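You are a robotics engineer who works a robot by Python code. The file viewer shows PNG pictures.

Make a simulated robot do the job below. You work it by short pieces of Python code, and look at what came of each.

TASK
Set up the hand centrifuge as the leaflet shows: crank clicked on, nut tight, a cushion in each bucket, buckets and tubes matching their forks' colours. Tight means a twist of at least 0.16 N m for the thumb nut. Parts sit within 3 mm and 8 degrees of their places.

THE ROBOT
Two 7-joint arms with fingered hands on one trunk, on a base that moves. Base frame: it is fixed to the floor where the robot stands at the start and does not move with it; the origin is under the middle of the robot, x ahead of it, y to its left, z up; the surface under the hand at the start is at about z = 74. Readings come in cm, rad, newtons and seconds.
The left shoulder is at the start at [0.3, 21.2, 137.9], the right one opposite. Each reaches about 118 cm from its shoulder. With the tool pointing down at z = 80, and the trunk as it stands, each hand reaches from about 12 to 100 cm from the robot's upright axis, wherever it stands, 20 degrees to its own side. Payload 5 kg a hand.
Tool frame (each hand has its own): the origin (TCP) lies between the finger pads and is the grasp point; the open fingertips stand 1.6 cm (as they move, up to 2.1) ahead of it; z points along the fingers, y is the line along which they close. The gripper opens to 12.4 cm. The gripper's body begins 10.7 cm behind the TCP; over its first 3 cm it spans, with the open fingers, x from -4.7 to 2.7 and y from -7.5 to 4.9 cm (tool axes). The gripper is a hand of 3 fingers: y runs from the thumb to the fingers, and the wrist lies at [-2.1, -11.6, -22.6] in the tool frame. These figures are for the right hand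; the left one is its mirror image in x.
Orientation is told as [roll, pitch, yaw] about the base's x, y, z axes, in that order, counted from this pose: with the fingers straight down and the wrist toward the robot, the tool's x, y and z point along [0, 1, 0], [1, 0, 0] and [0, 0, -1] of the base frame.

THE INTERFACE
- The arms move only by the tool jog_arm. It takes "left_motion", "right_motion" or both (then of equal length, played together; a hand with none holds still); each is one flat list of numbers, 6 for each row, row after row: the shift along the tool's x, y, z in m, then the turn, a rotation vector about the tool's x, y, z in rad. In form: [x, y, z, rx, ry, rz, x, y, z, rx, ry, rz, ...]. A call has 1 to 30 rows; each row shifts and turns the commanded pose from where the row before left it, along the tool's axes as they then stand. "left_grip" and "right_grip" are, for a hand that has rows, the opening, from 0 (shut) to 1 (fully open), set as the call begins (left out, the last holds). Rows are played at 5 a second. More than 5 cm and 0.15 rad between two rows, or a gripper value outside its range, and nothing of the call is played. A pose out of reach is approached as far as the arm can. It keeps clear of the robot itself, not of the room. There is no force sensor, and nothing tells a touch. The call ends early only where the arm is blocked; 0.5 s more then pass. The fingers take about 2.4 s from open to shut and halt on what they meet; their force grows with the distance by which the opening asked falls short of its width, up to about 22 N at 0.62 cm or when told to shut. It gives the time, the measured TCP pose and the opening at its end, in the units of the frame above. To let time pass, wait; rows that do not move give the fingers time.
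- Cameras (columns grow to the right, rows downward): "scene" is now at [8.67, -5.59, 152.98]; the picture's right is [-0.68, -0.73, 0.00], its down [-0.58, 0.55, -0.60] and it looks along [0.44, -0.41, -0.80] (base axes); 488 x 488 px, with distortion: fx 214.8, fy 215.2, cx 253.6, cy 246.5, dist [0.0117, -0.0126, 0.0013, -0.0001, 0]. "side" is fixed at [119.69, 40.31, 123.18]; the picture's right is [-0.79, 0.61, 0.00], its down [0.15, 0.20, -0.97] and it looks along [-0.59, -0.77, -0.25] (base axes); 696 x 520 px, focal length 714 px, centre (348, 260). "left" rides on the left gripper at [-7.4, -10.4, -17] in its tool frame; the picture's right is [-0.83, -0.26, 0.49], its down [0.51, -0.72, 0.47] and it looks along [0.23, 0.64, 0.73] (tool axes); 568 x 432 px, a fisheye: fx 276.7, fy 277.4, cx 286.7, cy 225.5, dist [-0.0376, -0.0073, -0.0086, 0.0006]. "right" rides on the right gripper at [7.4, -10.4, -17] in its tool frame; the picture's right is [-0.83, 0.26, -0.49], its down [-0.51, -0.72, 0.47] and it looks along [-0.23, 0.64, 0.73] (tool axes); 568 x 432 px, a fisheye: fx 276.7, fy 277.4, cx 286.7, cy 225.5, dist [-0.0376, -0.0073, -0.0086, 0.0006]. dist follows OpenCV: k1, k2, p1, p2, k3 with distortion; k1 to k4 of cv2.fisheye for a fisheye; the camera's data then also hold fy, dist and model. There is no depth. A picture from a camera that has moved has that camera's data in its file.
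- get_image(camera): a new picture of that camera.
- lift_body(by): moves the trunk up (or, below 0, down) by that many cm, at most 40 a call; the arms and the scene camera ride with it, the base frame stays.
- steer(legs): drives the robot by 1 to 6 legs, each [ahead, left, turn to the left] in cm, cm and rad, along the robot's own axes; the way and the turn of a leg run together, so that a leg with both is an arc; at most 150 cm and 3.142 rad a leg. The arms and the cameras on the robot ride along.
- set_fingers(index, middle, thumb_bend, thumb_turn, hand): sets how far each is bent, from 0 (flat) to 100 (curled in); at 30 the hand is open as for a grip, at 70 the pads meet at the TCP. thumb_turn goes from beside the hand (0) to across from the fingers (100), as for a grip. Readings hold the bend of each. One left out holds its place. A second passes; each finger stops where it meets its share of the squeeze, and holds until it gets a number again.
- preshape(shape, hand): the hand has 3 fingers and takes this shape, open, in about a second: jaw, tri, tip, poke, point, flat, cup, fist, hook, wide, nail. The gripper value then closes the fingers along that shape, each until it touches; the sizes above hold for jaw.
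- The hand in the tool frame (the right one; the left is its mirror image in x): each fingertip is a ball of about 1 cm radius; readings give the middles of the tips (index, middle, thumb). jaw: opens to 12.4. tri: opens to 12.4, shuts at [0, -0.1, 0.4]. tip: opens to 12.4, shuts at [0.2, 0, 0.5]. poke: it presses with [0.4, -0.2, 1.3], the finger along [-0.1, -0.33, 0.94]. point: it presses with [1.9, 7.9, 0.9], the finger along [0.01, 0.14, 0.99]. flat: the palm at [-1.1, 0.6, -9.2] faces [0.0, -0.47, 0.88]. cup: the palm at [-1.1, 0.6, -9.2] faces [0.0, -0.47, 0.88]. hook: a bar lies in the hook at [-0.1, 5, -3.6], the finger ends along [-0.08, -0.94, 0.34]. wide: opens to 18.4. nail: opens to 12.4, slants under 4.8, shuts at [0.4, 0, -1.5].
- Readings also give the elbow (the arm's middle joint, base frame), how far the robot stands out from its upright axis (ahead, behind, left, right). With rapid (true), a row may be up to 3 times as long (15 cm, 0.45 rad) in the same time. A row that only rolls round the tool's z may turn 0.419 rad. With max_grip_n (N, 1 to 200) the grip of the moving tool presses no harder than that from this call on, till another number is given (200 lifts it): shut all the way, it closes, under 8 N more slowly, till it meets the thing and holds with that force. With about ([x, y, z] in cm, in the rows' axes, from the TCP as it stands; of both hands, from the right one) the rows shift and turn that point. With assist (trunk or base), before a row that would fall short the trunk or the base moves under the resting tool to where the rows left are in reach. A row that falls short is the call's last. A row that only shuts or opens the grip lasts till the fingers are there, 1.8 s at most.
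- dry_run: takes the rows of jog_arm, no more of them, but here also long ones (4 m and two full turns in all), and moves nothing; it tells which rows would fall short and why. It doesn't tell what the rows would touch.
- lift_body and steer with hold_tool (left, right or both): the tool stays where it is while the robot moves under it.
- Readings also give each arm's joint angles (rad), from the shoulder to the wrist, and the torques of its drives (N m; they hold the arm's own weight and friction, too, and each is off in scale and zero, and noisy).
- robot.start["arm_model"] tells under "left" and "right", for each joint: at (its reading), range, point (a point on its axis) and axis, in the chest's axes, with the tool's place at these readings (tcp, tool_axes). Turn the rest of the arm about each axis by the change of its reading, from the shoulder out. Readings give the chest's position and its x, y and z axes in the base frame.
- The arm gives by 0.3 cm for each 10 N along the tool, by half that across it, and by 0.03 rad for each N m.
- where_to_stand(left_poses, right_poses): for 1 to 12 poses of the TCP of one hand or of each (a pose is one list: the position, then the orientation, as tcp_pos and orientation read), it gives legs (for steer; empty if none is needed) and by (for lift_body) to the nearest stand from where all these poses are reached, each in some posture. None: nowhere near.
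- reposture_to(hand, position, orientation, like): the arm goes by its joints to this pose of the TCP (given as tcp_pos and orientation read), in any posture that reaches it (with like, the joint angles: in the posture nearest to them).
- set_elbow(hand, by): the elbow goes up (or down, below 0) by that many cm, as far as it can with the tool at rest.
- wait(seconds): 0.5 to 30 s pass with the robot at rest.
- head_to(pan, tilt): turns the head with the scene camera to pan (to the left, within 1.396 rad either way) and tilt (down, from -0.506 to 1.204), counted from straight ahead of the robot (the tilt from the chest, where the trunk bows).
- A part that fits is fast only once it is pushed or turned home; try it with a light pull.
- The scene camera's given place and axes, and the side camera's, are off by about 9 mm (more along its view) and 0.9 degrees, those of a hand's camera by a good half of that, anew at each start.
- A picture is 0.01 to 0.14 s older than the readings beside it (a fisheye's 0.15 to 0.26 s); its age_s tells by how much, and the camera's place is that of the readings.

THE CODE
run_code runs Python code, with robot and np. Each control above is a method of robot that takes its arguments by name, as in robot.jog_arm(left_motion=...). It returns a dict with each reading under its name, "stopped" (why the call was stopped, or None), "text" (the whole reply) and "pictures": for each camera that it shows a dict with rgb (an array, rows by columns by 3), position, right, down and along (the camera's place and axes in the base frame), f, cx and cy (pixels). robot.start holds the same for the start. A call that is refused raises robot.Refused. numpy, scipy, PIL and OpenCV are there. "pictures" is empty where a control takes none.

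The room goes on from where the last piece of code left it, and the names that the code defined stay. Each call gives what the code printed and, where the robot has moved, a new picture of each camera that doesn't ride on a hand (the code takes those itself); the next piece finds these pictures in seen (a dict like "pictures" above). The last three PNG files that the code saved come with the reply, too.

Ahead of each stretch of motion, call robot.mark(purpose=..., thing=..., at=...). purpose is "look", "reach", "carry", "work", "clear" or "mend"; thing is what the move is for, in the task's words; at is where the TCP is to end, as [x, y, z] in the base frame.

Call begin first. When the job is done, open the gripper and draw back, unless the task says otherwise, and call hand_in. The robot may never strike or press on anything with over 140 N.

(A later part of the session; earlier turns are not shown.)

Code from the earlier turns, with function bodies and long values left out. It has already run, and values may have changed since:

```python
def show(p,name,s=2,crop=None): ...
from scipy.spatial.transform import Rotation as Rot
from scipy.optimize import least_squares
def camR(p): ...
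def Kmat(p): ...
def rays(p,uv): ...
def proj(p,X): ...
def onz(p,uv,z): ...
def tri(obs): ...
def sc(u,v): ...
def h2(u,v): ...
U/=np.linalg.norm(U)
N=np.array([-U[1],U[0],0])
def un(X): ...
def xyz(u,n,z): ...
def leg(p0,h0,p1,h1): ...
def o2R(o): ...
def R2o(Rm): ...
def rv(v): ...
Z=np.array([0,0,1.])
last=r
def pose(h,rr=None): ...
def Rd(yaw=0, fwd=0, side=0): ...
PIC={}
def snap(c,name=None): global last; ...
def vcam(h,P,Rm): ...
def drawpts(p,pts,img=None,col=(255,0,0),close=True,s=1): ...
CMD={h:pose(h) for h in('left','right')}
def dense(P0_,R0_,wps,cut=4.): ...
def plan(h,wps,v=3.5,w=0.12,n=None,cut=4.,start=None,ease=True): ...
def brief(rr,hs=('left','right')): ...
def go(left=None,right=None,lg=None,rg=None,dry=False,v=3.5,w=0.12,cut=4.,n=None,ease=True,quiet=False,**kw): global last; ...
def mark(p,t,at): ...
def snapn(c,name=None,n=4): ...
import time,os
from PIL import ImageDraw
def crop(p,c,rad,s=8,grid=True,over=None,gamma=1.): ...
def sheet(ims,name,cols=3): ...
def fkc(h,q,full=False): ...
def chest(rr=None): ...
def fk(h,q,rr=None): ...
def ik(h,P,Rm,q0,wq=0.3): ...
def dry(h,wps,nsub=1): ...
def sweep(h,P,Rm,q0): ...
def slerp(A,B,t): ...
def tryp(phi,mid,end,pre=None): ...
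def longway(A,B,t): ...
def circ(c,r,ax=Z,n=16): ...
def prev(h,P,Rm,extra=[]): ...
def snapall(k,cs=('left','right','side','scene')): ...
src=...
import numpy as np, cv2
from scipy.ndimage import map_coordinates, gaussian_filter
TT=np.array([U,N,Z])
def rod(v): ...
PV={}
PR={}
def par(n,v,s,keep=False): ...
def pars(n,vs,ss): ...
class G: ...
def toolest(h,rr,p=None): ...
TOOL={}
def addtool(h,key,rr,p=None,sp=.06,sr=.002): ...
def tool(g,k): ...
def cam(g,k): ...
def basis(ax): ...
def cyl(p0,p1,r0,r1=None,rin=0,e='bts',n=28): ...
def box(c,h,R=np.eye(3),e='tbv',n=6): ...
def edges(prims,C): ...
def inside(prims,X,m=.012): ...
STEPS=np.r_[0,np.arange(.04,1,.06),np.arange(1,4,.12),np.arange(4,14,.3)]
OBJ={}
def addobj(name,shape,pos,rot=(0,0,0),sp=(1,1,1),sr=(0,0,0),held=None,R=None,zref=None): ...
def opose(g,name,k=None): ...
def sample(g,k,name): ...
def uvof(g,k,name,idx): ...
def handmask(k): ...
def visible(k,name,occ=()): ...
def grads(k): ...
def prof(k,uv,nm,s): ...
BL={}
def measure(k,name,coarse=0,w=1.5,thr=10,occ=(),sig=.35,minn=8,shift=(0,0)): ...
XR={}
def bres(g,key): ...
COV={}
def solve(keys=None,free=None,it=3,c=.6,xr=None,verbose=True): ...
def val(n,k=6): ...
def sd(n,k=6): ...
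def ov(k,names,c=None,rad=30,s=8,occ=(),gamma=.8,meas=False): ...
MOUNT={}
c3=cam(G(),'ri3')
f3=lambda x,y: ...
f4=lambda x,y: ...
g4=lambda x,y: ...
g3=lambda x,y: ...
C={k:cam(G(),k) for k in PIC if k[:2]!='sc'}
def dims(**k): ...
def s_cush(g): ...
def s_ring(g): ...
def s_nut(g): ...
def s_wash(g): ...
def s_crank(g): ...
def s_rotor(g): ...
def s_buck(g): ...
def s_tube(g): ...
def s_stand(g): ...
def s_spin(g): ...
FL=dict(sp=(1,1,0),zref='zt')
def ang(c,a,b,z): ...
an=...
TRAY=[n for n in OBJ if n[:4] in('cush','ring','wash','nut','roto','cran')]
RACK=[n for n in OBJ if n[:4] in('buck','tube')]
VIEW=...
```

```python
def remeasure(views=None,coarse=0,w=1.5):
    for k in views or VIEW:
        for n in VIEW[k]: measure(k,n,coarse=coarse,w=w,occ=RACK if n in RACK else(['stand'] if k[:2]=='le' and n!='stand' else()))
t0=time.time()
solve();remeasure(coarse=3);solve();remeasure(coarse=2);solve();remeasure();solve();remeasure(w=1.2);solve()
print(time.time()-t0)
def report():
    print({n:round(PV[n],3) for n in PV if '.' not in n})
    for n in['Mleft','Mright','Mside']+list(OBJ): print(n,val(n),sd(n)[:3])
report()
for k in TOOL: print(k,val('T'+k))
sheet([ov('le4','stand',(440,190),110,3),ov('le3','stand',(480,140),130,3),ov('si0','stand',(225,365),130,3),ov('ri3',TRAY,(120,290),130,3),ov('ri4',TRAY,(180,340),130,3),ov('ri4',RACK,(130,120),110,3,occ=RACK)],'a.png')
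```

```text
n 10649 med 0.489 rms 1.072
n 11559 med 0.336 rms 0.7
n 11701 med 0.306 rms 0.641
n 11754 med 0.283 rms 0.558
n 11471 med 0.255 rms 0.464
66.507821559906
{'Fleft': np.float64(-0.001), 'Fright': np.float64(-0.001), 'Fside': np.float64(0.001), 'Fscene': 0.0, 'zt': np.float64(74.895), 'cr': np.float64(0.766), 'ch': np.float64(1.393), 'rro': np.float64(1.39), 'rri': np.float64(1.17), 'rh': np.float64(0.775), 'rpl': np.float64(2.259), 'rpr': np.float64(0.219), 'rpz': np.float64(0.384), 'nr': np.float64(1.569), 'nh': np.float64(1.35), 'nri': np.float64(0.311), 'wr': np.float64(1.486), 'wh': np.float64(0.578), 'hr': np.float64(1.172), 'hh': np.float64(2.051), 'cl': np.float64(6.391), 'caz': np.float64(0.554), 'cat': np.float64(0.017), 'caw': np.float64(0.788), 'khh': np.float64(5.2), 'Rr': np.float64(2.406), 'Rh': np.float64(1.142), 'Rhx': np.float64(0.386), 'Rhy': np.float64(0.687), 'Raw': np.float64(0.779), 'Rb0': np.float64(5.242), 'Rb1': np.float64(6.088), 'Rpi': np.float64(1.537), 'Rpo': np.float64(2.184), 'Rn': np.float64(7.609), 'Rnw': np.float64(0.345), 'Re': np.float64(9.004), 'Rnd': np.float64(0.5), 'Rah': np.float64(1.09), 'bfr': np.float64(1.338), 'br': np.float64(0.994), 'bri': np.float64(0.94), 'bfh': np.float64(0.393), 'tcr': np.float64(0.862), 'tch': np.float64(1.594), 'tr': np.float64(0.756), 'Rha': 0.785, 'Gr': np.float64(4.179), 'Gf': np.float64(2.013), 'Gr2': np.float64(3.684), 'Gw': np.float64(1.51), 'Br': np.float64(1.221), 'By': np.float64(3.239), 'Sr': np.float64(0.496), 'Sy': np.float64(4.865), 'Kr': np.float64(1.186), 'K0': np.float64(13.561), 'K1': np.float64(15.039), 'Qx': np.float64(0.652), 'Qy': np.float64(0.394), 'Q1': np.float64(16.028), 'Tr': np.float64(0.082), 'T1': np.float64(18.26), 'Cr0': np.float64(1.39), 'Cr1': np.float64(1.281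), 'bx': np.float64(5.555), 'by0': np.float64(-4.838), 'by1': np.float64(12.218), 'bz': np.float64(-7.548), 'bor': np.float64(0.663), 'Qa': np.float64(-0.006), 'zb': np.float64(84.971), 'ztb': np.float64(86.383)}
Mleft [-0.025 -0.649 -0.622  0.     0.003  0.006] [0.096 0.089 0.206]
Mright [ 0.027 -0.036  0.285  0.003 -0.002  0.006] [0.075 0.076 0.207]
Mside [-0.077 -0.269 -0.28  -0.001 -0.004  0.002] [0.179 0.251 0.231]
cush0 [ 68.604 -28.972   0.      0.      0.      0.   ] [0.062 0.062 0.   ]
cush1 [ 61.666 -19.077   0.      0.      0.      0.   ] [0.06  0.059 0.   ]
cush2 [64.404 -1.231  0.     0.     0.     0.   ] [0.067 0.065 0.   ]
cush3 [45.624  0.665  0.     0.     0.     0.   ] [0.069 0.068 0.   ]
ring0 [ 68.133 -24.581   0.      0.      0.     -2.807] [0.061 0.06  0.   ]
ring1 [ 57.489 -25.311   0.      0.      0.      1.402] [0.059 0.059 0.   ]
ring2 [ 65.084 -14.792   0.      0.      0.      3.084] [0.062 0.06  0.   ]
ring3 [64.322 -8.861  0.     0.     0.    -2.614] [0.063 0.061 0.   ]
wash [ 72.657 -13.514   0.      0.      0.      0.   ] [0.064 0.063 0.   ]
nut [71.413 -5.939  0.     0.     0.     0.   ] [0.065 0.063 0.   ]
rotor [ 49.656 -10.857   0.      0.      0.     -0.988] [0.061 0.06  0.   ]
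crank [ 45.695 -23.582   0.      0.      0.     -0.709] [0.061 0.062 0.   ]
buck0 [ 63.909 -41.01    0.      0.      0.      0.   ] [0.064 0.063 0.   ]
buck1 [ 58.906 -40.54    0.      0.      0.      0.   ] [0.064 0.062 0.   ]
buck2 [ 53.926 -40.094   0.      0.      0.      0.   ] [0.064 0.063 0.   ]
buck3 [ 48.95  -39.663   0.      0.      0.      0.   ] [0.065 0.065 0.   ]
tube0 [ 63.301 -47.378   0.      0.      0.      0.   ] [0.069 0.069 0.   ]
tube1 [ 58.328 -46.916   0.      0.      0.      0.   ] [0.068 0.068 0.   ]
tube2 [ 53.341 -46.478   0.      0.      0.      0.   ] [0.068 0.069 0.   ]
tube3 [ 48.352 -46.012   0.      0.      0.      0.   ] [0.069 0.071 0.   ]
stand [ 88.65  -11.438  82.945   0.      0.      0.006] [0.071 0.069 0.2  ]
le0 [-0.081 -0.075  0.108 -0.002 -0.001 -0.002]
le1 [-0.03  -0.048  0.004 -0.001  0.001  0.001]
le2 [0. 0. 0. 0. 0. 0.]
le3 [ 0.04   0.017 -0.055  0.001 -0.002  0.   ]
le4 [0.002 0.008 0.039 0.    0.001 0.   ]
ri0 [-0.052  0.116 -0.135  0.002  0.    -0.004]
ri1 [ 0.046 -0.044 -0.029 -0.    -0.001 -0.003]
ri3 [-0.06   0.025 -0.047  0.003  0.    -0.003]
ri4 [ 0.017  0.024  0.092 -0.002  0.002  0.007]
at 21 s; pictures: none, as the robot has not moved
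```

View /workdir/runs/start0/a.png

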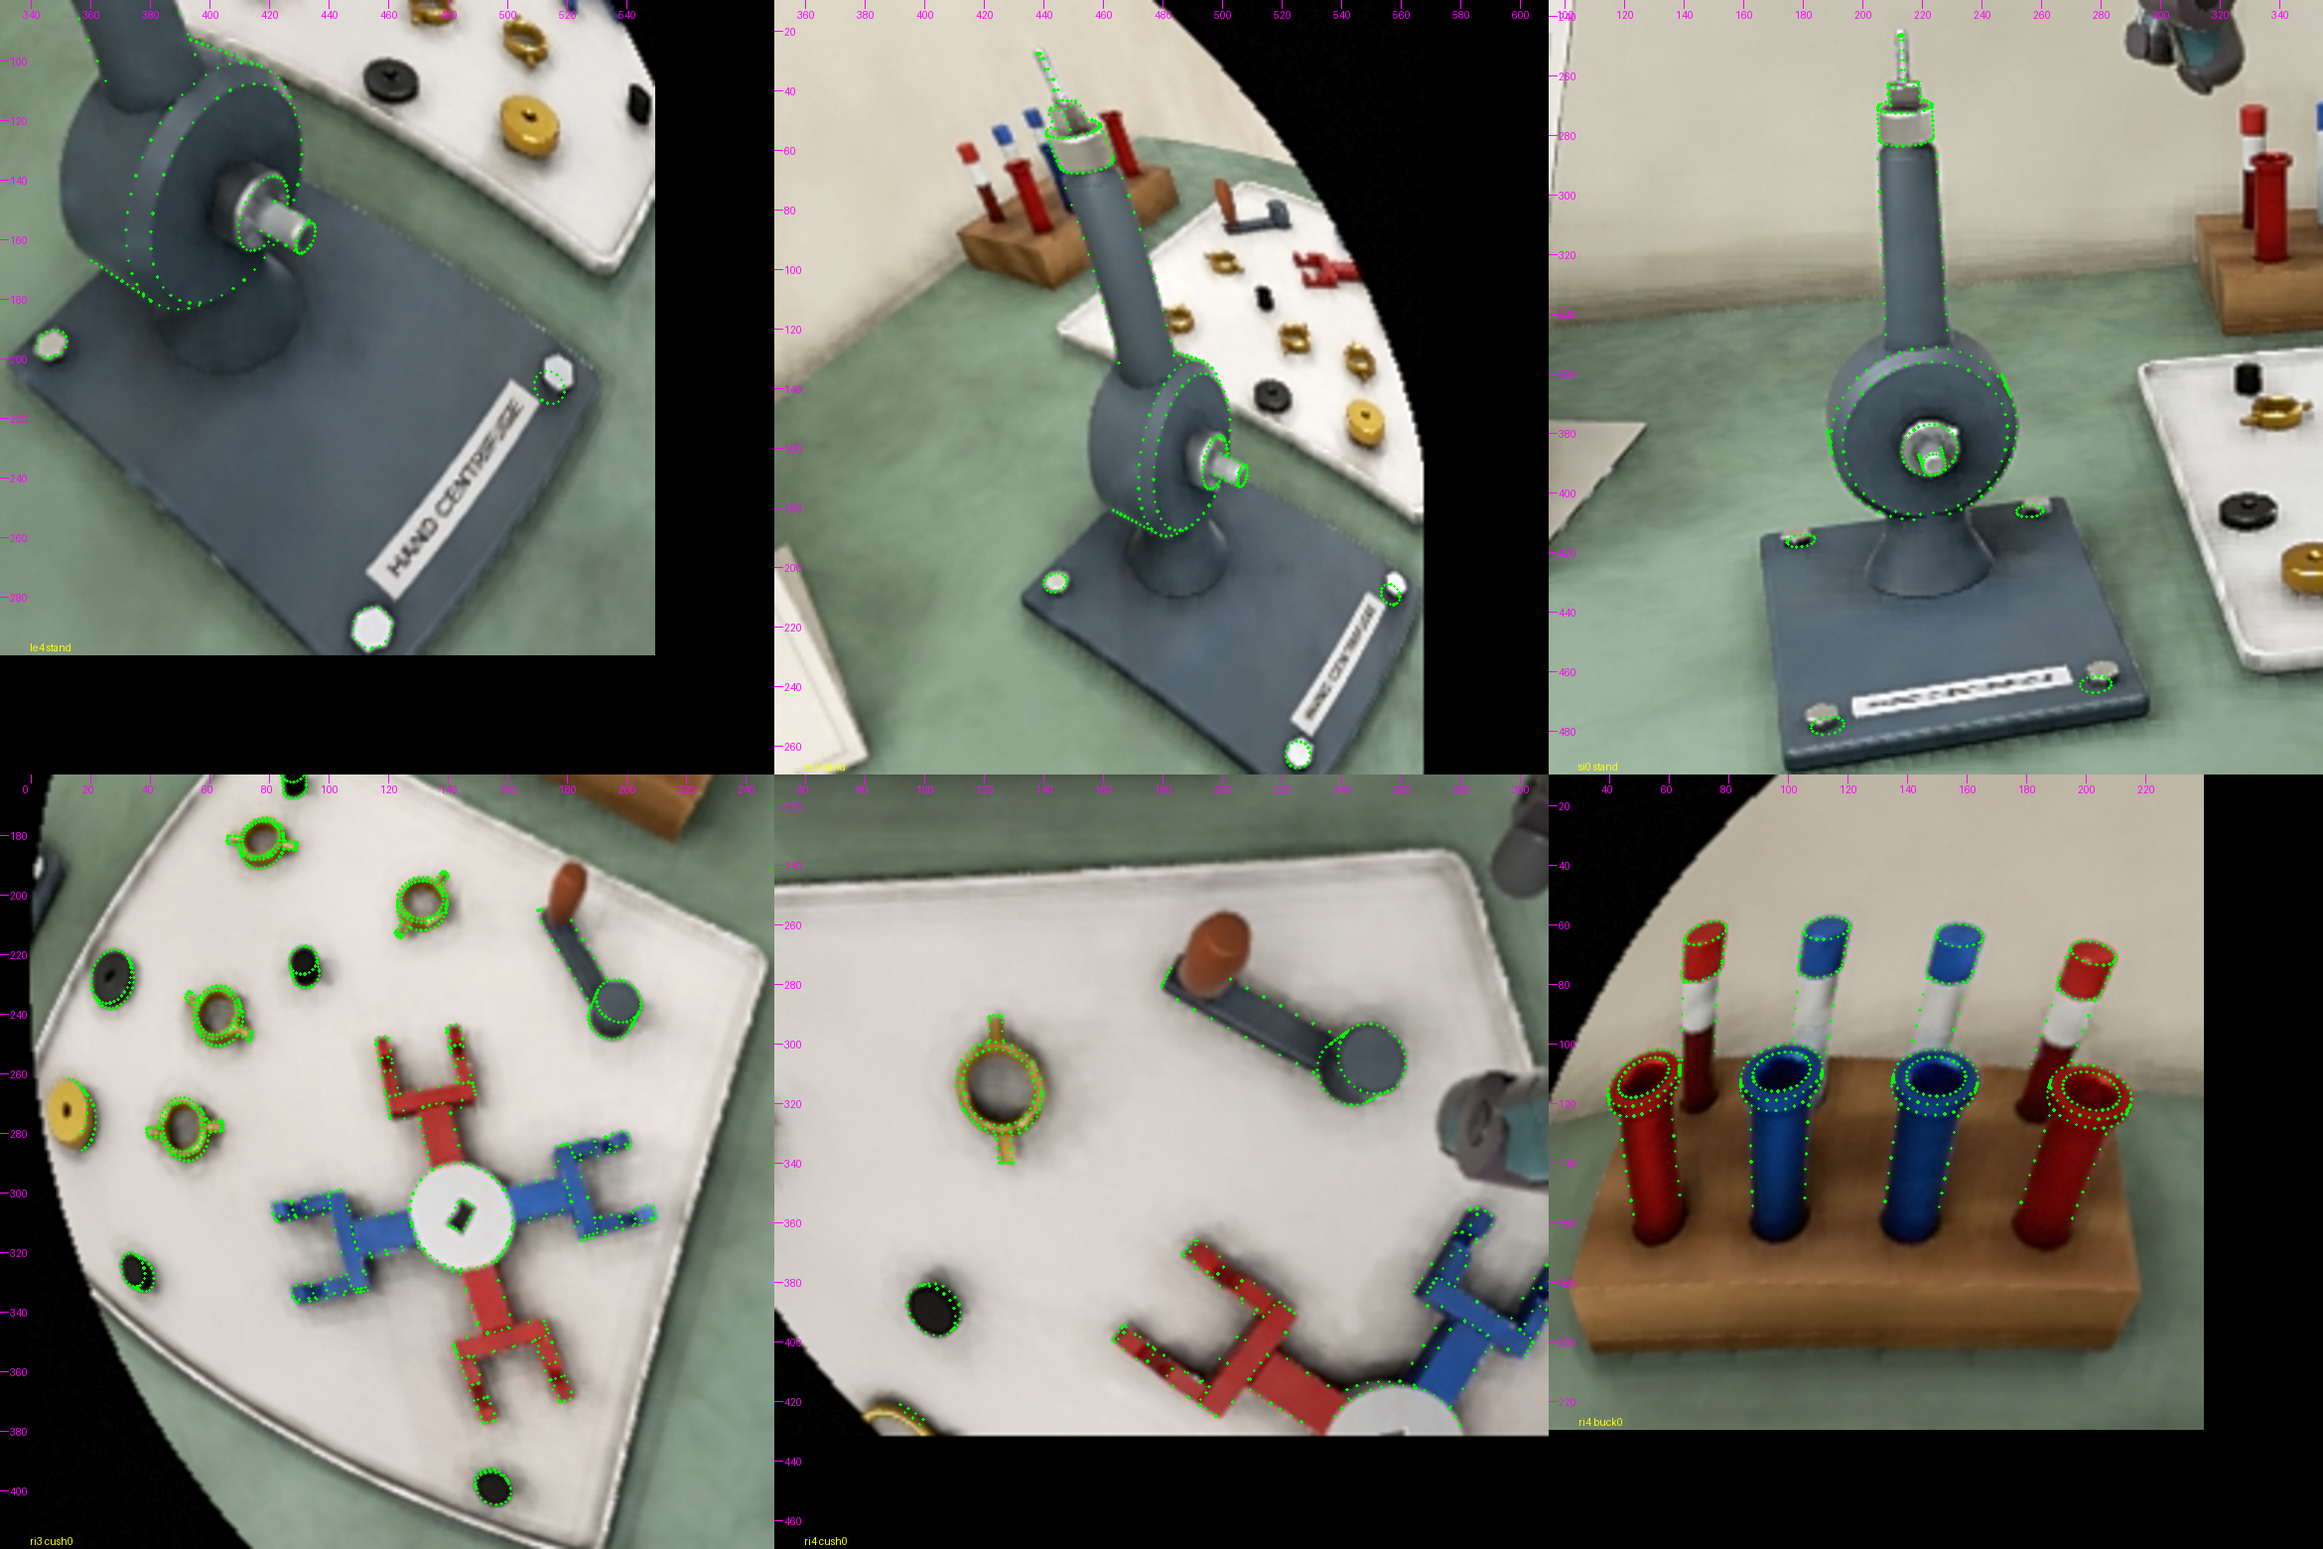

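```python
dims(bx=(5.8,.3),by0=(-4.8,.3),by1=(12.0,.3),bz=(-7.15,.3),Tr=(.25,.02),cat=(.2,.05),caz=(.55,.1))
for k in VIEW:
    if 'stand' in VIEW[k]: measure(k,'stand',w=2.5)
solve();remeasure(w=1.5);solve();remeasure(w=1.2);solve(it=2);report()
def tipov(k,h=None,rad=1.0):
    g=G();p=PIC[k];h=h or p['cam'];P,Rm=tool(g,h[:2]+k[2:]);c=cam(g,k);o=[]
    for t in p['r'][h+'_fingertips']:
        X=P+Rm@t;d=X-c['position'];o.append((proj(c,circ(X,rad,d/np.linalg.norm(d),24)),(0,255,0)))
    return o
sheet([crop(PIC['ri4'],(310,280),70,4,over=tipov('ri4'),gamma=.7),crop(PIC['le4'],(275,280),70,4,over=tipov('le4'),gamma=.7),crop(PIC['si4'],(95,380),70,4,over=tipov('si4','left'),gamma=.7),
 ov('le4','stand',(470,220),90,3),ov('le3','stand',(500,200),90,3),ov('si0','stand',(225,420),90,3)],'a.png')
```

```text
n 11562 med 0.257 rms 0.503
n 11775 med 0.254 rms 0.506
n 11548 med 0.244 rms 0.447
{'Fleft': np.float64(-0.001), 'Fright': np.float64(-0.001), 'Fside': np.float64(0.0), 'Fscene': 0.0, 'zt': np.float64(74.817), 'cr': np.float64(0.768), 'ch': np.float64(1.387), 'rro': np.float64(1.394), 'rri': np.float64(1.176), 'rh': np.float64(0.761), 'rpl': np.float64(2.248), 'rpr': np.float64(0.235), 'rpz': np.float64(0.378), 'nr': np.float64(1.57), 'nh': np.float64(1.341), 'nri': np.float64(0.32), 'wr': np.float64(1.493), 'wh': np.float64(0.564), 'hr': np.float64(1.173), 'hh': np.float64(2.053), 'cl': np.float64(6.396), 'caz': np.float64(0.542), 'cat': np.float64(0.031), 'caw': np.float64(0.785), 'khh': np.float64(5.2), 'Rr': np.float64(2.408), 'Rh': np.float64(1.141), 'Rhx': np.float64(0.384), 'Rhy': np.float64(0.686), 'Raw': np.float64(0.78), 'Rb0': np.float64(5.245), 'Rb1': np.float64(6.09), 'Rpi': np.float64(1.537), 'Rpo': np.float64(2.188), 'Rn': np.float64(7.689), 'Rnw': np.float64(0.411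), 'Re': np.float64(9.009), 'Rnd': np.float64(0.5), 'Rah': np.float64(1.089), 'bfr': np.float64(1.354), 'br': np.float64(0.995), 'bri': np.float64(0.93), 'bfh': np.float64(0.355), 'tcr': np.float64(0.863), 'tch': np.float64(1.594), 'tr': np.float64(0.754), 'Rha': 0.785, 'Gr': np.float64(4.183), 'Gf': np.float64(2.006), 'Gr2': np.float64(3.688), 'Gw': np.float64(1.506), 'Br': np.float64(1.243), 'By': np.float64(3.24), 'Sr': np.float64(0.498), 'Sy': np.float64(4.863), 'Kr': np.float64(1.175), 'K0': np.float64(13.584), 'K1': np.float64(15.064), 'Qx': np.float64(0.657), 'Qy': np.float64(0.392), 'Q1': np.float64(16.048), 'Tr': np.float64(0.228), 'T1': np.float64(18.324), 'Cr0': np.float64(1.394), 'Cr1': np.float64(1.282), 'bx': np.float64(5.808), 'by0': np.float64(-4.326), 'by1': np.float64(12.336), 'bz': np.float64(-6.843), 'bor': np.float64(0.656), 'Qa': np.float64(0.005), 'zb': np.float64(84.882), 'ztb': np.float64(86.309)}
Mleft [-0.054 -0.707 -0.544  0.     0.001  0.006] [0.094 0.087 0.205]
Mright [ 0.026 -0.033  0.366  0.003 -0.002  0.006] [0.074 0.075 0.206]
Mside [-0.02  -0.256 -0.367 -0.001 -0.004  0.002] [0.173 0.243 0.229]
cush0 [ 68.61  -28.965   0.      0.      0.      0.   ] [0.062 0.061 0.   ]
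cush1 [ 61.662 -19.067   0.      0.      0.      0.   ] [0.059 0.058 0.   ]
cush2 [64.405 -1.212  0.     0.     0.     0.   ] [0.066 0.064 0.   ]
cush3 [45.61   0.678  0.     0.     0.     0.   ] [0.068 0.067 0.   ]
ring0 [ 68.14  -24.572   0.      0.      0.     -2.805] [0.06  0.059 0.   ]
ring1 [ 57.47  -25.304   0.      0.      0.      1.413] [0.059 0.058 0.   ]
ring2 [ 65.091 -14.765   0.      0.      0.      3.109] [0.061 0.059 0.   ]
ring3 [64.338 -8.829  0.     0.     0.    -2.614] [0.062 0.06  0.   ]
wash [ 72.667 -13.493   0.      0.      0.      0.   ] [0.063 0.062 0.   ]
nut [71.426 -5.91   0.     0.     0.     0.   ] [0.064 0.062 0.   ]
rotor [ 49.646 -10.846   0.      0.      0.     -0.987] [0.06 0.06 0.  ]
crank [ 45.682 -23.577   0.      0.      0.     -0.709] [0.061 0.061 0.   ]
buck0 [ 63.91  -41.003   0.      0.      0.      0.   ] [0.064 0.062 0.   ]
buck1 [ 58.91  -40.541   0.      0.      0.      0.   ] [0.063 0.061 0.   ]
buck2 [ 53.924 -40.094   0.      0.      0.      0.   ] [0.063 0.062 0.   ]
buck3 [ 48.949 -39.653   0.      0.      0.      0.   ] [0.064 0.063 0.   ]
tube0 [ 63.31  -47.379   0.      0.      0.      0.   ] [0.068 0.068 0.   ]
tube1 [ 58.334 -46.917   0.      0.      0.      0.   ] [0.067 0.068 0.   ]
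tube2 [ 53.345 -46.483   0.      0.      0.      0.   ] [0.067 0.068 0.   ]
tube3 [ 48.351 -46.02    0.      0.      0.      0.   ] [0.068 0.07  0.   ]
stand [ 88.671 -11.398  82.858   0.      0.      0.008] [0.07  0.068 0.199]
at 21 s; pictures: a.png
```

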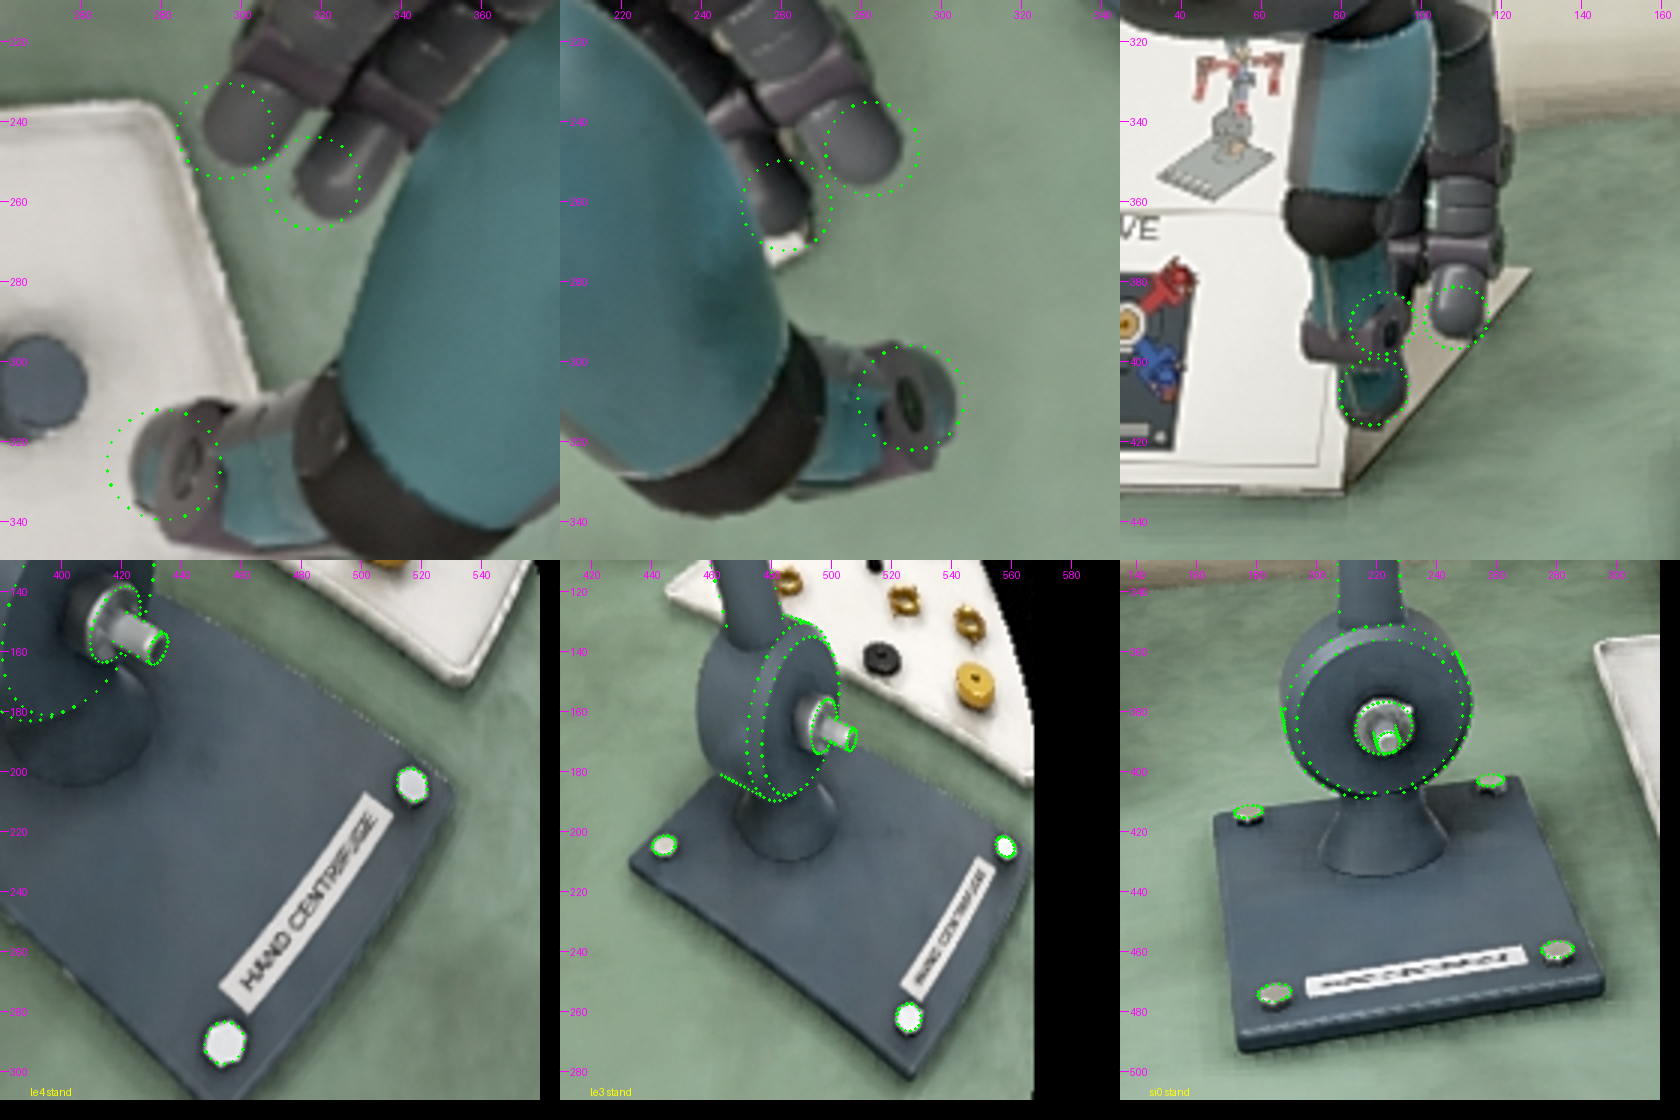

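```python
for c in('left','right'):
    p=snap(c);q=PIC[c[:2]+'4'];print(c,p['position']-q['position'],np.abs(p['rgb'].astype(float)-q['rgb']).mean(),p['age_s'])
a=PIC['le1']['rgb'];b=PIC['ri1']['rgb']
for k,X in[('a',(60,260)),('b',(200,200)),('c',(300,350))]: pass
ims=[]
for c_ in[(45,250),(70,345),(165,265),(200,170),(260,205),(300,350)]:
    ims.append(crop(PIC['le1'],c_,25,6,gamma=.6))
for c_ in[(45,250),(70,345),(165,265),(200,170),(260,205),(300,350)]:
    ims.append(crop({'rgb':np.ascontiguousarray(b[:,::-1])},c_,25,6,gamma=.6))
sheet(ims,'a.png',6)
```

```text
left [0. 0. 0.] 2.657535102590854 0.211
right [0. 0. 0.] 2.5999445748565466 0.248
at 21 s; pictures: a.png
```

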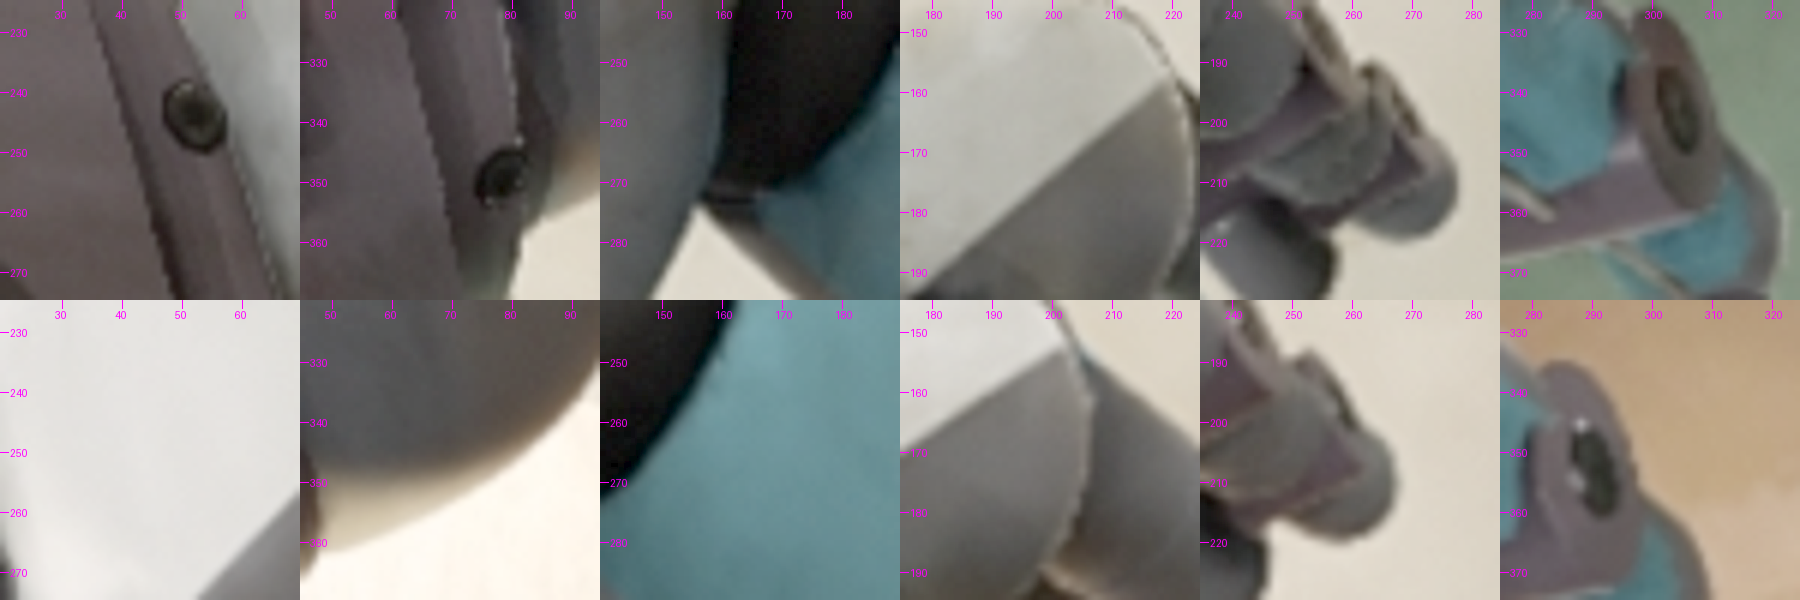

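```python
_edges0=edges;_inside0=inside
def sph(c,r,d,e='s',n=16): return dict(t='s',c=np.array(c,float),r=r,d=np.array(d,float),e=e,n=n)
def edges(prims,C):
    Ps=[];Ts=[]
    o=[s for s in prims if s['t']!='s' and s['e']]
    if o: a,b=_edges0(o,C);Ps.append(a);Ts.append(b)
    for s in prims:
        if s['t']=='s' and s['e']:
            v=C-s['c'];D=np.linalg.norm(v);v=v/D;a=s['d']-v*(s['d']@v);a/=np.linalg.norm(a);b=np.cross(v,a);t=np.linspace(-1.45,1.45,s['n']);k=s['r']/D
            Ps.append(s['c']+s['r']*(k*v+np.sqrt(1-k*k)*(np.outer(np.cos(t),a)+np.outer(np.sin(t),b))));Ts.append(np.outer(-np.sin(t),a)+np.outer(np.cos(t),b))
    return np.vstack(Ps),np.vstack(Ts)
def inside(prims,X,m=.012):
    o=_inside0([s for s in prims if s['t']!='s'],X,m)
    for s in prims:
        if s['t']=='s': o|=np.linalg.norm(X-s['c'],axis=-1)<s['r']-m
    return o
for f in range(3): pars('tip%d'%f,[0,0,0,[.8,.8,.95][f]],[.1,.1,.12,.1])
def addtip(k,h,f):
    nm='tp%s%s%d'%(h[:2],k[2:],f);t=np.array(PIC[k]['r'][h+'_fingertips'][f]);sg=np.array([1 if h=='right' else -1,1,1.])
    def shp(g,t=t,sg=sg,f=f): d=g.v('tip%d'%f,4);return [sph(t+d[:3]*sg,d[3],[0,0,1])]
    if nm not in OBJ: addobj(nm,shp,[0,0,0],sp=(.04,.04,.04),held=h)
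    return nm
TV=[]
for k in['le1','le3','le4','ri1','ri3','ri4']:
    for f in(0,2): nm=addtip(k,PIC[k]['cam'],f);TV.append((k,nm));print(k,nm,measure(k,nm,coarse=6,thr=6))
for k in('si4','si3'):
    for f in(0,2): nm=addtip(k,'left',f);TV.append((k,nm));print(k,nm,measure(k,nm,coarse=2,thr=6))
sheet([ov(k,n,None,20,6,gamma=.6,meas=True) for k,n in TV],'a.png',6)
sheet([crop(PIC['ri1'],c_,15,10,gamma=.5) for c_ in[(552,269),(528,371),(442,276),(368,154),(277,353)]]+[crop(PIC['le1'],c_,15,10,gamma=.5) for c_ in[(52,244),(78,349),(157,273),(218,159),(304,343)]],'b.png',5)
```

```text
le1 tple10 [-2.5 -1.5]
le1 tple12 [-1.5  1.5]
le3 tple30 [-2.  1.]
le3 tple32 [-1.5  0.5]
le4 tple40 [-2.  -0.5]
le4 tple42 [-1.5  1. ]
ri1 tpri10 [ 3.5 -1.5]
ri1 tpri12 [4.5 2.5]
ri3 tpri30 [ 4. -1.]
ri3 tpri32 [5.  1.5]
ri4 tpri40 [ 4.  -1.5]
ri4 tpri42 [4.5 1. ]
si4 tple40 [ 0. -1.]
si4 tple42 [-1.   1.5]
si3 tple30 None
si3 tple32 None
at 21 s; pictures: a.png, b.png
```

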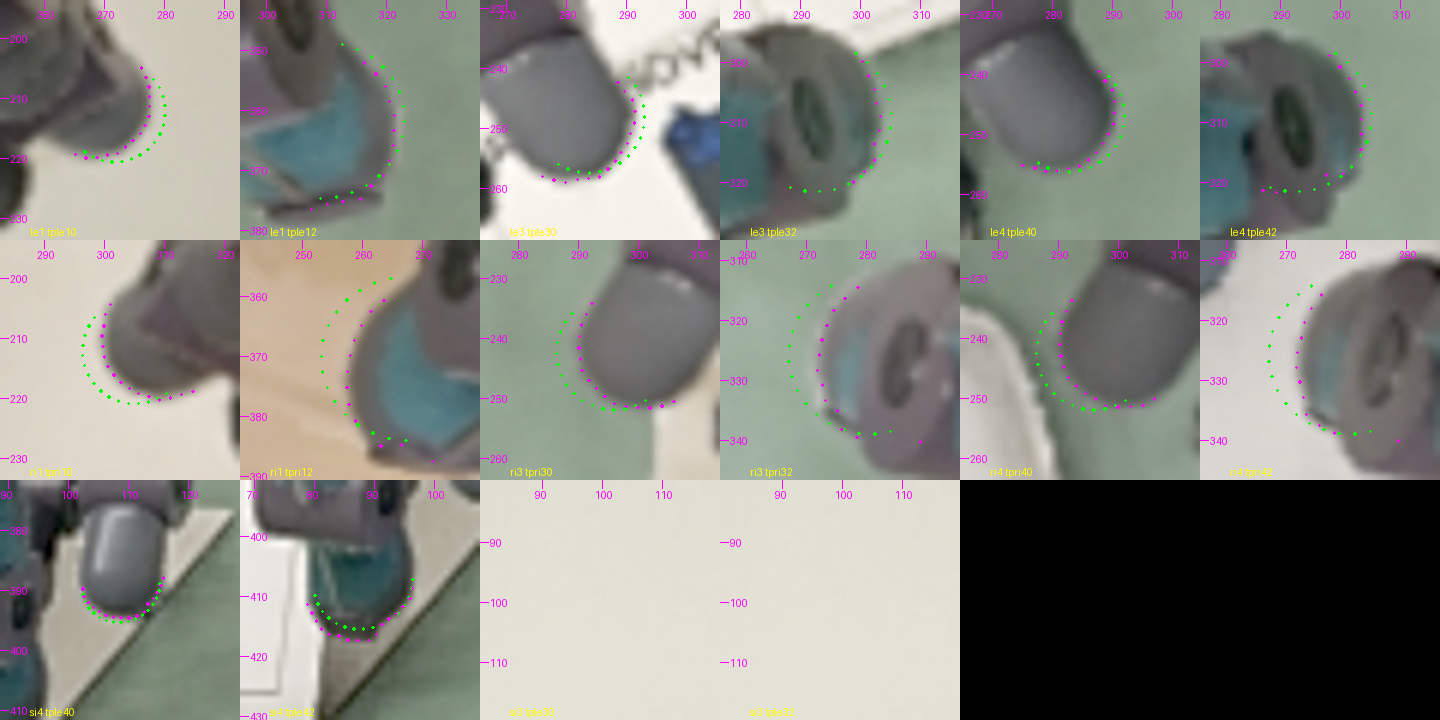

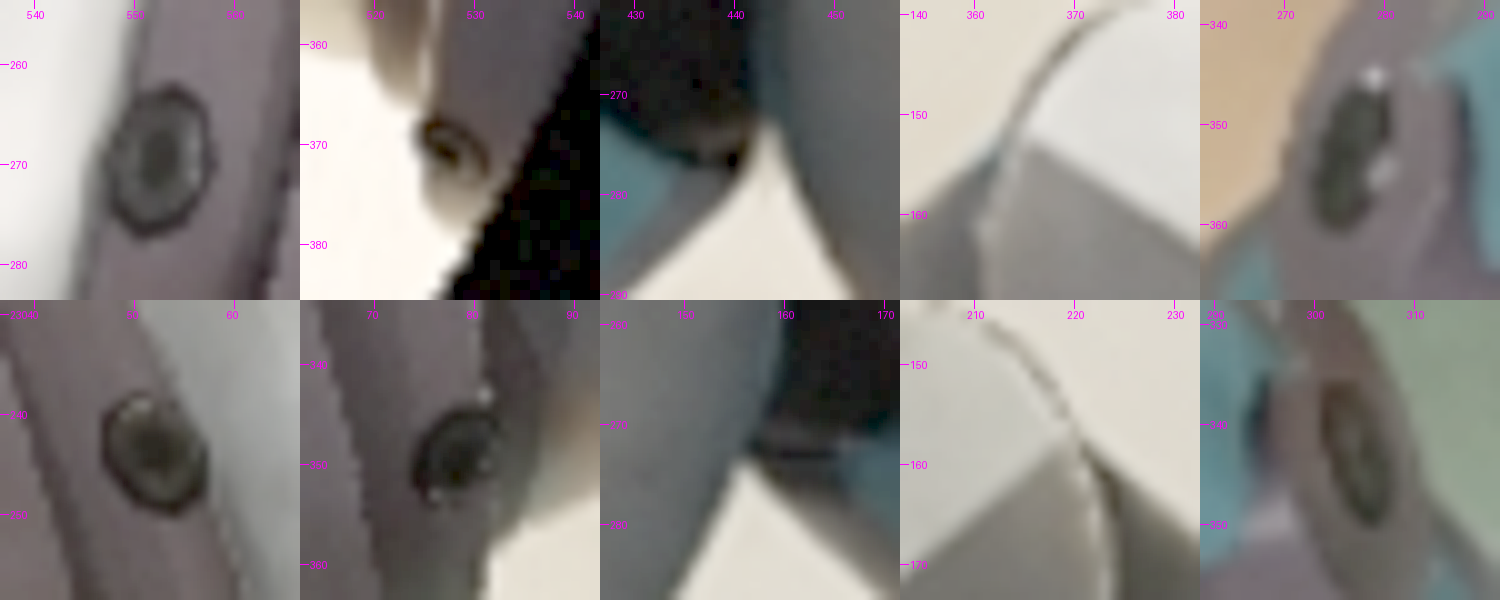

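```python
def tcam(g,h):
    p=PIC[h[:2]+'1'];q={x:p[x] for x in('f','cx','cy','fy','dist','model')};t,M=MOUNT[h];d=g.v('M'+h,6);q['position']=t+d[:3];q['right'],q['down'],q['along']=(M@rod(d[3:])).T;s=1+g('F'+h);q['f']*=s;q['fy']*=s;return q
MS=np.array([-1,1,1.])
for i,(a,b,dep) in enumerate([((552.2,269.7),(51.8,244.0),6),((527.5,371),(78,349.3),7),((365.3,152.7),(219,157.5),15),((276.4,353.4),(304.3,343),16)]):
    c=tcam(G(),'right');pars('mp%d'%i,c['position']+dep*rays(c,a)[0],[3]*3)
    XR['mp%d'%i]=lambda g,i=i,a=a,b=b:np.r_[proj(tcam(g,'right'),g.v('mp%d'%i,3))[0]-a,proj(tcam(g,'left'),MS*g.v('mp%d'%i,3))[0]-b]/.5
for k,n in TV:
    if (k,n) in BL: BL[(k,n)]['w']*=.7
solve(it=4)
for k,n in TV: measure(k,n,thr=6,sig=.5)
remeasure(w=1.2);solve(it=3)
for n in['Mleft','Mright','Mside','crank','stand','rotor']: print(n,val(n),sd(n))
print(PV['zt'],val('tip0',4),val('tip2',4));print([XR[x](G()).round(1) for x in XR])
for k in TOOL: print(k,val('T'+k))
print([(k,n,np.abs(bres(G(),(k,n))).mean().round(2)) for k,n in TV if (k,n) in BL])
```

```text
n 11748 med 0.246 rms 0.457
n 11754 med 0.244 rms 0.452
Mleft [ 0.203 -0.629  0.016  0.008  0.005  0.007] [0.05  0.057 0.096 0.001 0.001 0.001]
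Mright [ 0.289 -0.006  0.511 -0.005 -0.001  0.008] [0.044 0.058 0.098 0.001 0.001 0.001]
Mside [ 0.582 -0.501 -0.775 -0.001  0.001  0.002] [0.132 0.231 0.149 0.001 0.001 0.   ]
crank [ 45.775 -23.549   0.      0.      0.     -0.713] [0.043 0.053 0.    0.    0.    0.004]
stand [ 88.774 -11.573  82.481   0.      0.      0.003] [0.039 0.053 0.097 0.    0.    0.001]
rotor [ 49.795 -10.843   0.      0.      0.     -0.992] [0.037 0.051 0.    0.    0.    0.001]
74.47706710478933 [-0.119  0.057 -0.018  0.886] [-0.217 -0.028 -0.061  1.11 ]
[array([ 2.9, -3.2,  2.6,  3.4]), array([-1.6,  1.6, -1.5, -1.6]), array([-2.3,  5.3, -2.4, -5.5]), array([ 1.4, -1. ,  1.5,  1. ])]
le0 [-0.027 -0.249  0.05  -0.004  0.002  0.   ]
le1 [-0.046  0.001  0.029  0.002  0.001  0.   ]
le2 [0. 0. 0. 0. 0. 0.]
le3 [ 0.013 -0.012 -0.071  0.003 -0.004  0.002]
le4 [ 0.072 -0.044  0.14   0.001 -0.003  0.001]
ri0 [ 0.034  0.024 -0.163  0.004 -0.003 -0.003]
ri1 [ 0.075 -0.05   0.005 -0.002 -0.003 -0.001]
ri3 [-0.063  0.034 -0.056 -0.     0.    -0.002]
ri4 [-0.065  0.099 -0.021 -0.005  0.003  0.008]
[('le1', 'tple10', np.float64(0.16)), ('le1', 'tple12', np.float64(0.53)), ('le3', 'tple30', np.float64(0.49)), ('le3', 'tple32', np.float64(0.41)), ('le4', 'tple40', np.float64(0.18)), ('le4', 'tple42', np.float64(0.53)), ('ri1', 'tpri10', np.float64(0.22)), ('ri1', 'tpri12', np.float64(0.52)), ('ri3', 'tpri30', np.float64(0.14)), ('ri3', 'tpri32', np.float64(0.41)), ('ri4', 'tpri40', np.float64(0.24)), ('ri4', 'tpri42', np.float64(0.49)), ('si4', 'tple40', np.float64(0.79)), ('si4', 'tple42', np.float64(0.91))]
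at 21 s; pictures: none, as the robot has not moved
```

```python
SAVE=dict(PV)
print([val('mp%d'%i,3) for i in range(4)])
solve(keys=[k for k in TV if k[0][:2]!='si'],it=8)
for n in['Mleft','Mright']: print(n,val(n),sd(n))
print(val('tip0',4),val('tip2',4));print([XR[x](G()).round(1) for x in XR],[val('mp%d'%i,3) for i in range(4)])
PV.update(SAVE)
for k in ['le0','ri0','le1','ri1']: print(k,PIC[k]['cx'],PIC[k]['cy'],PIC[k]['f'],PIC[k]['r'][PIC[k]['cam']+'_fingertips'])
for k in['le1','ri1']:
    a=PIC[k]['rgb'].astype(float).sum(2)>25;pts=[]
    for y in list(range(5,120,5))+list(range(400,430,5)):
        x=np.where(a[y])[0];pts+=[(x[0],y),(x[-1],y)]
    pts=np.array(pts,float);s=least_squares(lambda q:np.hypot(*(pts-q[:2]).T)-q[2],[284,216,285],loss='soft_l1');print(k,s.x)
```

```text
[array([  2.961,  -8.055, -16.368]), array([  2.747,  -9.605, -15.525]), array([ 2.187,  4.013, -9.117]), array([ 1.347, -6.667, -2.608])]
n 174 med 0.186 rms 0.614
Mleft [ 0.357 -0.612 -0.076  0.014  0.019 -0.005] [0.138 0.131 0.165 0.005 0.005 0.006]
Mright [ 0.748  0.282  0.831 -0.02   0.013 -0.002] [0.137 0.128 0.161 0.005 0.005 0.006]
[ 0.043 -0.004 -0.033  0.887] [-0.064  0.016 -0.045  1.13 ]
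[array([ 1.4, -1.6,  1.1,  1.7]), array([-0.9,  1.2, -0.8, -1.1]), array([-0.9,  3.1, -0.8, -3.3]), array([ 1.1, -1. ,  1.1,  1. ])] [array([  0.416,  -6.338, -16.039]), array([  0.61 ,  -8.948, -14.837]), array([ 0.928,  7.953, -6.964]), array([ 0.784, -6.118, -0.847])]
le0 286.7 225.5 276.7 [[-0.86, 7.05, 0.43], [1.59, 7.16, 0.58], [0.02, -7.22, 0.23]]
ri0 286.7 225.5 276.7 [[0.89, 7.06, 0.35], [-1.58, 7.15, 0.48], [0.05, -7.21, 0.19]]
le1 286.7 225.5 276.7 [[-0.86, 7.05, 0.43], [1.59, 7.16, 0.58], [0.02, -7.22, 0.23]]
ri1 286.7 225.5 276.7 [[0.89, 7.06, 0.35], [-1.58, 7.15, 0.48], [0.05, -7.21, 0.19]]
le1 [286.72  225.448 287.579]
ri1 [286.841 225.687 288.095]
at 21 s; pictures: none, as the robot has not moved
```

```python
XR.clear();solve(it=4)
for n in['Mleft','Mright','Mside','crank','stand','rotor']: print(n,val(n),sd(n))
print(PV['zt'],val('tip0',4),val('tip2',4))
for k in TOOL: print(k,val('T'+k))
print([(k,n,np.abs(bres(G(),(k,n))).mean().round(2)) for k,n in TV if (k,n) in BL])
for k in['ri3','ri4','le3','le4']:
    h=PIC[k]['cam'];rr=PIC[k]['r'];P,Rm=pose(h,rr);a,b,_,_=fk(h,rr[h+'_joint angles'],rr);print(k,un(a-P),un(Rot.from_matrix(b@Rm.T).as_rotvec()),rr['robot x, y, heading'],un(rr['chest position']))
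```

```text
n 11754 med 0.238 rms 0.452
Mleft [ 0.01  -0.643 -0.177  0.001  0.003  0.007] [0.055 0.06  0.099 0.001 0.002 0.001]
Mright [ 0.144 -0.027  0.795  0.002 -0.001  0.007] [0.048 0.059 0.106 0.001 0.001 0.001]
Mside [ 0.133 -0.394 -0.709 -0.001 -0.003  0.002] [0.138 0.232 0.149 0.001 0.001 0.   ]
crank [ 45.755 -23.595   0.      0.      0.     -0.71 ] [0.043 0.053 0.    0.    0.    0.004]
stand [ 88.706 -11.481  82.499   0.      0.      0.006] [0.04  0.054 0.097 0.    0.    0.001]
rotor [ 49.73  -10.883   0.      0.      0.     -0.989] [0.038 0.051 0.    0.    0.    0.001]
74.45113504354775 [-0.092  0.012 -0.026  0.886] [-0.177 -0.064 -0.102  1.112]
le0 [-0.058 -0.177  0.026 -0.003 -0.    -0.001]
le1 [-0.025 -0.045 -0.022 -0.001  0.001  0.001]
le2 [0. 0. 0. 0. 0. 0.]
le3 [ 0.003  0.028 -0.091  0.001 -0.002  0.   ]
le4 [ 0.065 -0.007  0.06  -0.001  0.    -0.   ]
ri0 [-0.012  0.029 -0.104  0.001 -0.001 -0.004]
ri1 [ 0.052 -0.052 -0.028 -0.    -0.001 -0.003]
ri3 [-0.079  0.023 -0.017  0.003  0.    -0.003]
ri4 [-0.014  0.068  0.119 -0.001  0.001  0.008]
[('le1', 'tple10', np.float64(0.22)), ('le1', 'tple12', np.float64(0.53)), ('le3', 'tple30', np.float64(0.39)), ('le3', 'tple32', np.float64(0.41)), ('le4', 'tple40', np.float64(0.18)), ('le4', 'tple42', np.float64(0.52)), ('ri1', 'tpri10', np.float64(0.14)), ('ri1', 'tpri12', np.float64(0.52)), ('ri3', 'tpri30', np.float64(0.1)), ('ri3', 'tpri32', np.float64(0.46)), ('ri4', 'tpri40', np.float64(0.16)), ('ri4', 'tpri42', np.float64(0.48)), ('si4', 'tple40', np.float64(0.67)), ('si4', 'tple42', np.float64(0.96))]
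ri3 [ 0.076 -0.079  0.06 ] [-0.     0.001  0.001] [90.9, 10.67, -1.946] [ 80.696  44.598 138.2  ]
ri4 [-0.219  0.045  0.2  ] [-0.002  0.001 -0.   ] [90.9, 10.67, -1.946] [ 80.648  44.804 138.21 ]
le3 [-0.078 -0.128  0.201] [-0.    -0.    -0.001] [90.9, 10.67, -1.946] [ 80.696  44.598 138.2  ]
le4 [-0.131 -0.015 -0.049] [ 0.001  0.002 -0.002] [90.9, 10.67, -1.946] [ 80.648  44.804 138.21 ]
at 21 s; pictures: none, as the robot has not moved
```

```python
def Rt(yaw=0,fwd=0,side=0): return TT@Rd(yaw,fwd,side)
def cmd(h): return TT@CMD[h][0],TT@CMD[h][1]
CM={}
def shot(key,cs=('right',),hs=('left','right')):
    key=str(key)
    for c in cs: snap(c,c[:2]+key)
    for h in hs:
        addtool(h,key,last,PIC.get(h[:2]+key),.07,.004);CM[h[:2]+key]=cmd(h)
for h in('left','right'): CM[h[:2]+'4']=cmd(h)
for k in TOOL:
    for i in(3,4,5): PR['T%s.%d'%(k,i)]=(0,.004)
solve(it=2)
COR={h:(np.zeros(3),np.eye(3)) for h in('left','right')}
def setcor(k,rot=True):
    h='left' if k[:2]=='le' else 'right';P,Rm=tool(G(),k);COR[h]=(P-CM[k][0],Rm@CM[k][1].T if rot else np.eye(3));print('cor',h,COR[h][0],Rot.from_matrix(Rm@CM[k][1].T).as_rotvec())
def cur(h): P,Rm=cmd(h);return P+COR[h][0],COR[h][1]@Rm
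def gt(left=None,right=None,**kw):
    cv=lambda h,W:None if W is None else[(TT.T@(np.array(w[0],float)-COR[h][0]),TT.T@COR[h][1].T@w[1])+tuple(w[2:]) for w in W]
    return go(left=cv('left',left),right=cv('right',right),**kw)
def mk(p,t,at): mark(p,t,TT.T@np.array(at,float))
def grip(h,g,n=1,**kw):
    global last
    last=robot.jog_arm(**{h+'_motion':[0.]*6*n,h+'_grip':float(g)},**kw);brief(last,(h,));print(last[h+'_fingertips'])
setcor('ri4',rot=False)
hubP=np.r_[val('crank')[:2],PV['zt']];Rp=Rt(np.degrees(val('crank')[5]))
Pg=hubP+[0,0,1.75]-Rp@[-.38,.25,0];print(Pg,val('crank'),val('Mright'),PV['zt'])
mk('reach','crank',Pg)
gt(right=[(Pg+[0,0,3.5],Rp),(Pg,Rp)],v=2,cut=2)
shot(5)
print(measure('ri5','crank',coarse=3))
sheet([crop(PIC['ri5'],(280,280),100,4,over=[(visible('ri5','crank')[1],(0,255,0))]+tipov('ri5'),gamma=.7)],'a.png')
```

```text
n 11754 med 0.243 rms 0.449
cor right [-0.017  0.043  0.072] [ 0.003 -0.003  0.011]
[ 46.186 -23.658  76.222] [ 45.735 -23.6     0.      0.      0.     -0.71 ] [ 0.158 -0.007  0.78   0.001 -0.001  0.008] 74.47218577555999
t=22.3 stopped=None
 right un=[ 46.29 -23.67  76.1 ] err=[ 0.09  0.03 -0.05] rerr=[-0.    -0.005  0.001] w=5.14 bend=[53.0, 53.0, 53.0, 100.0] q=[ 0.3   0.2  -0.06  1.61 -0.23 -1.32  0.79] elb=[50. 30. 93.] 
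[0.5 3. ]
at 22 s; pictures: scene, side, a.png
```

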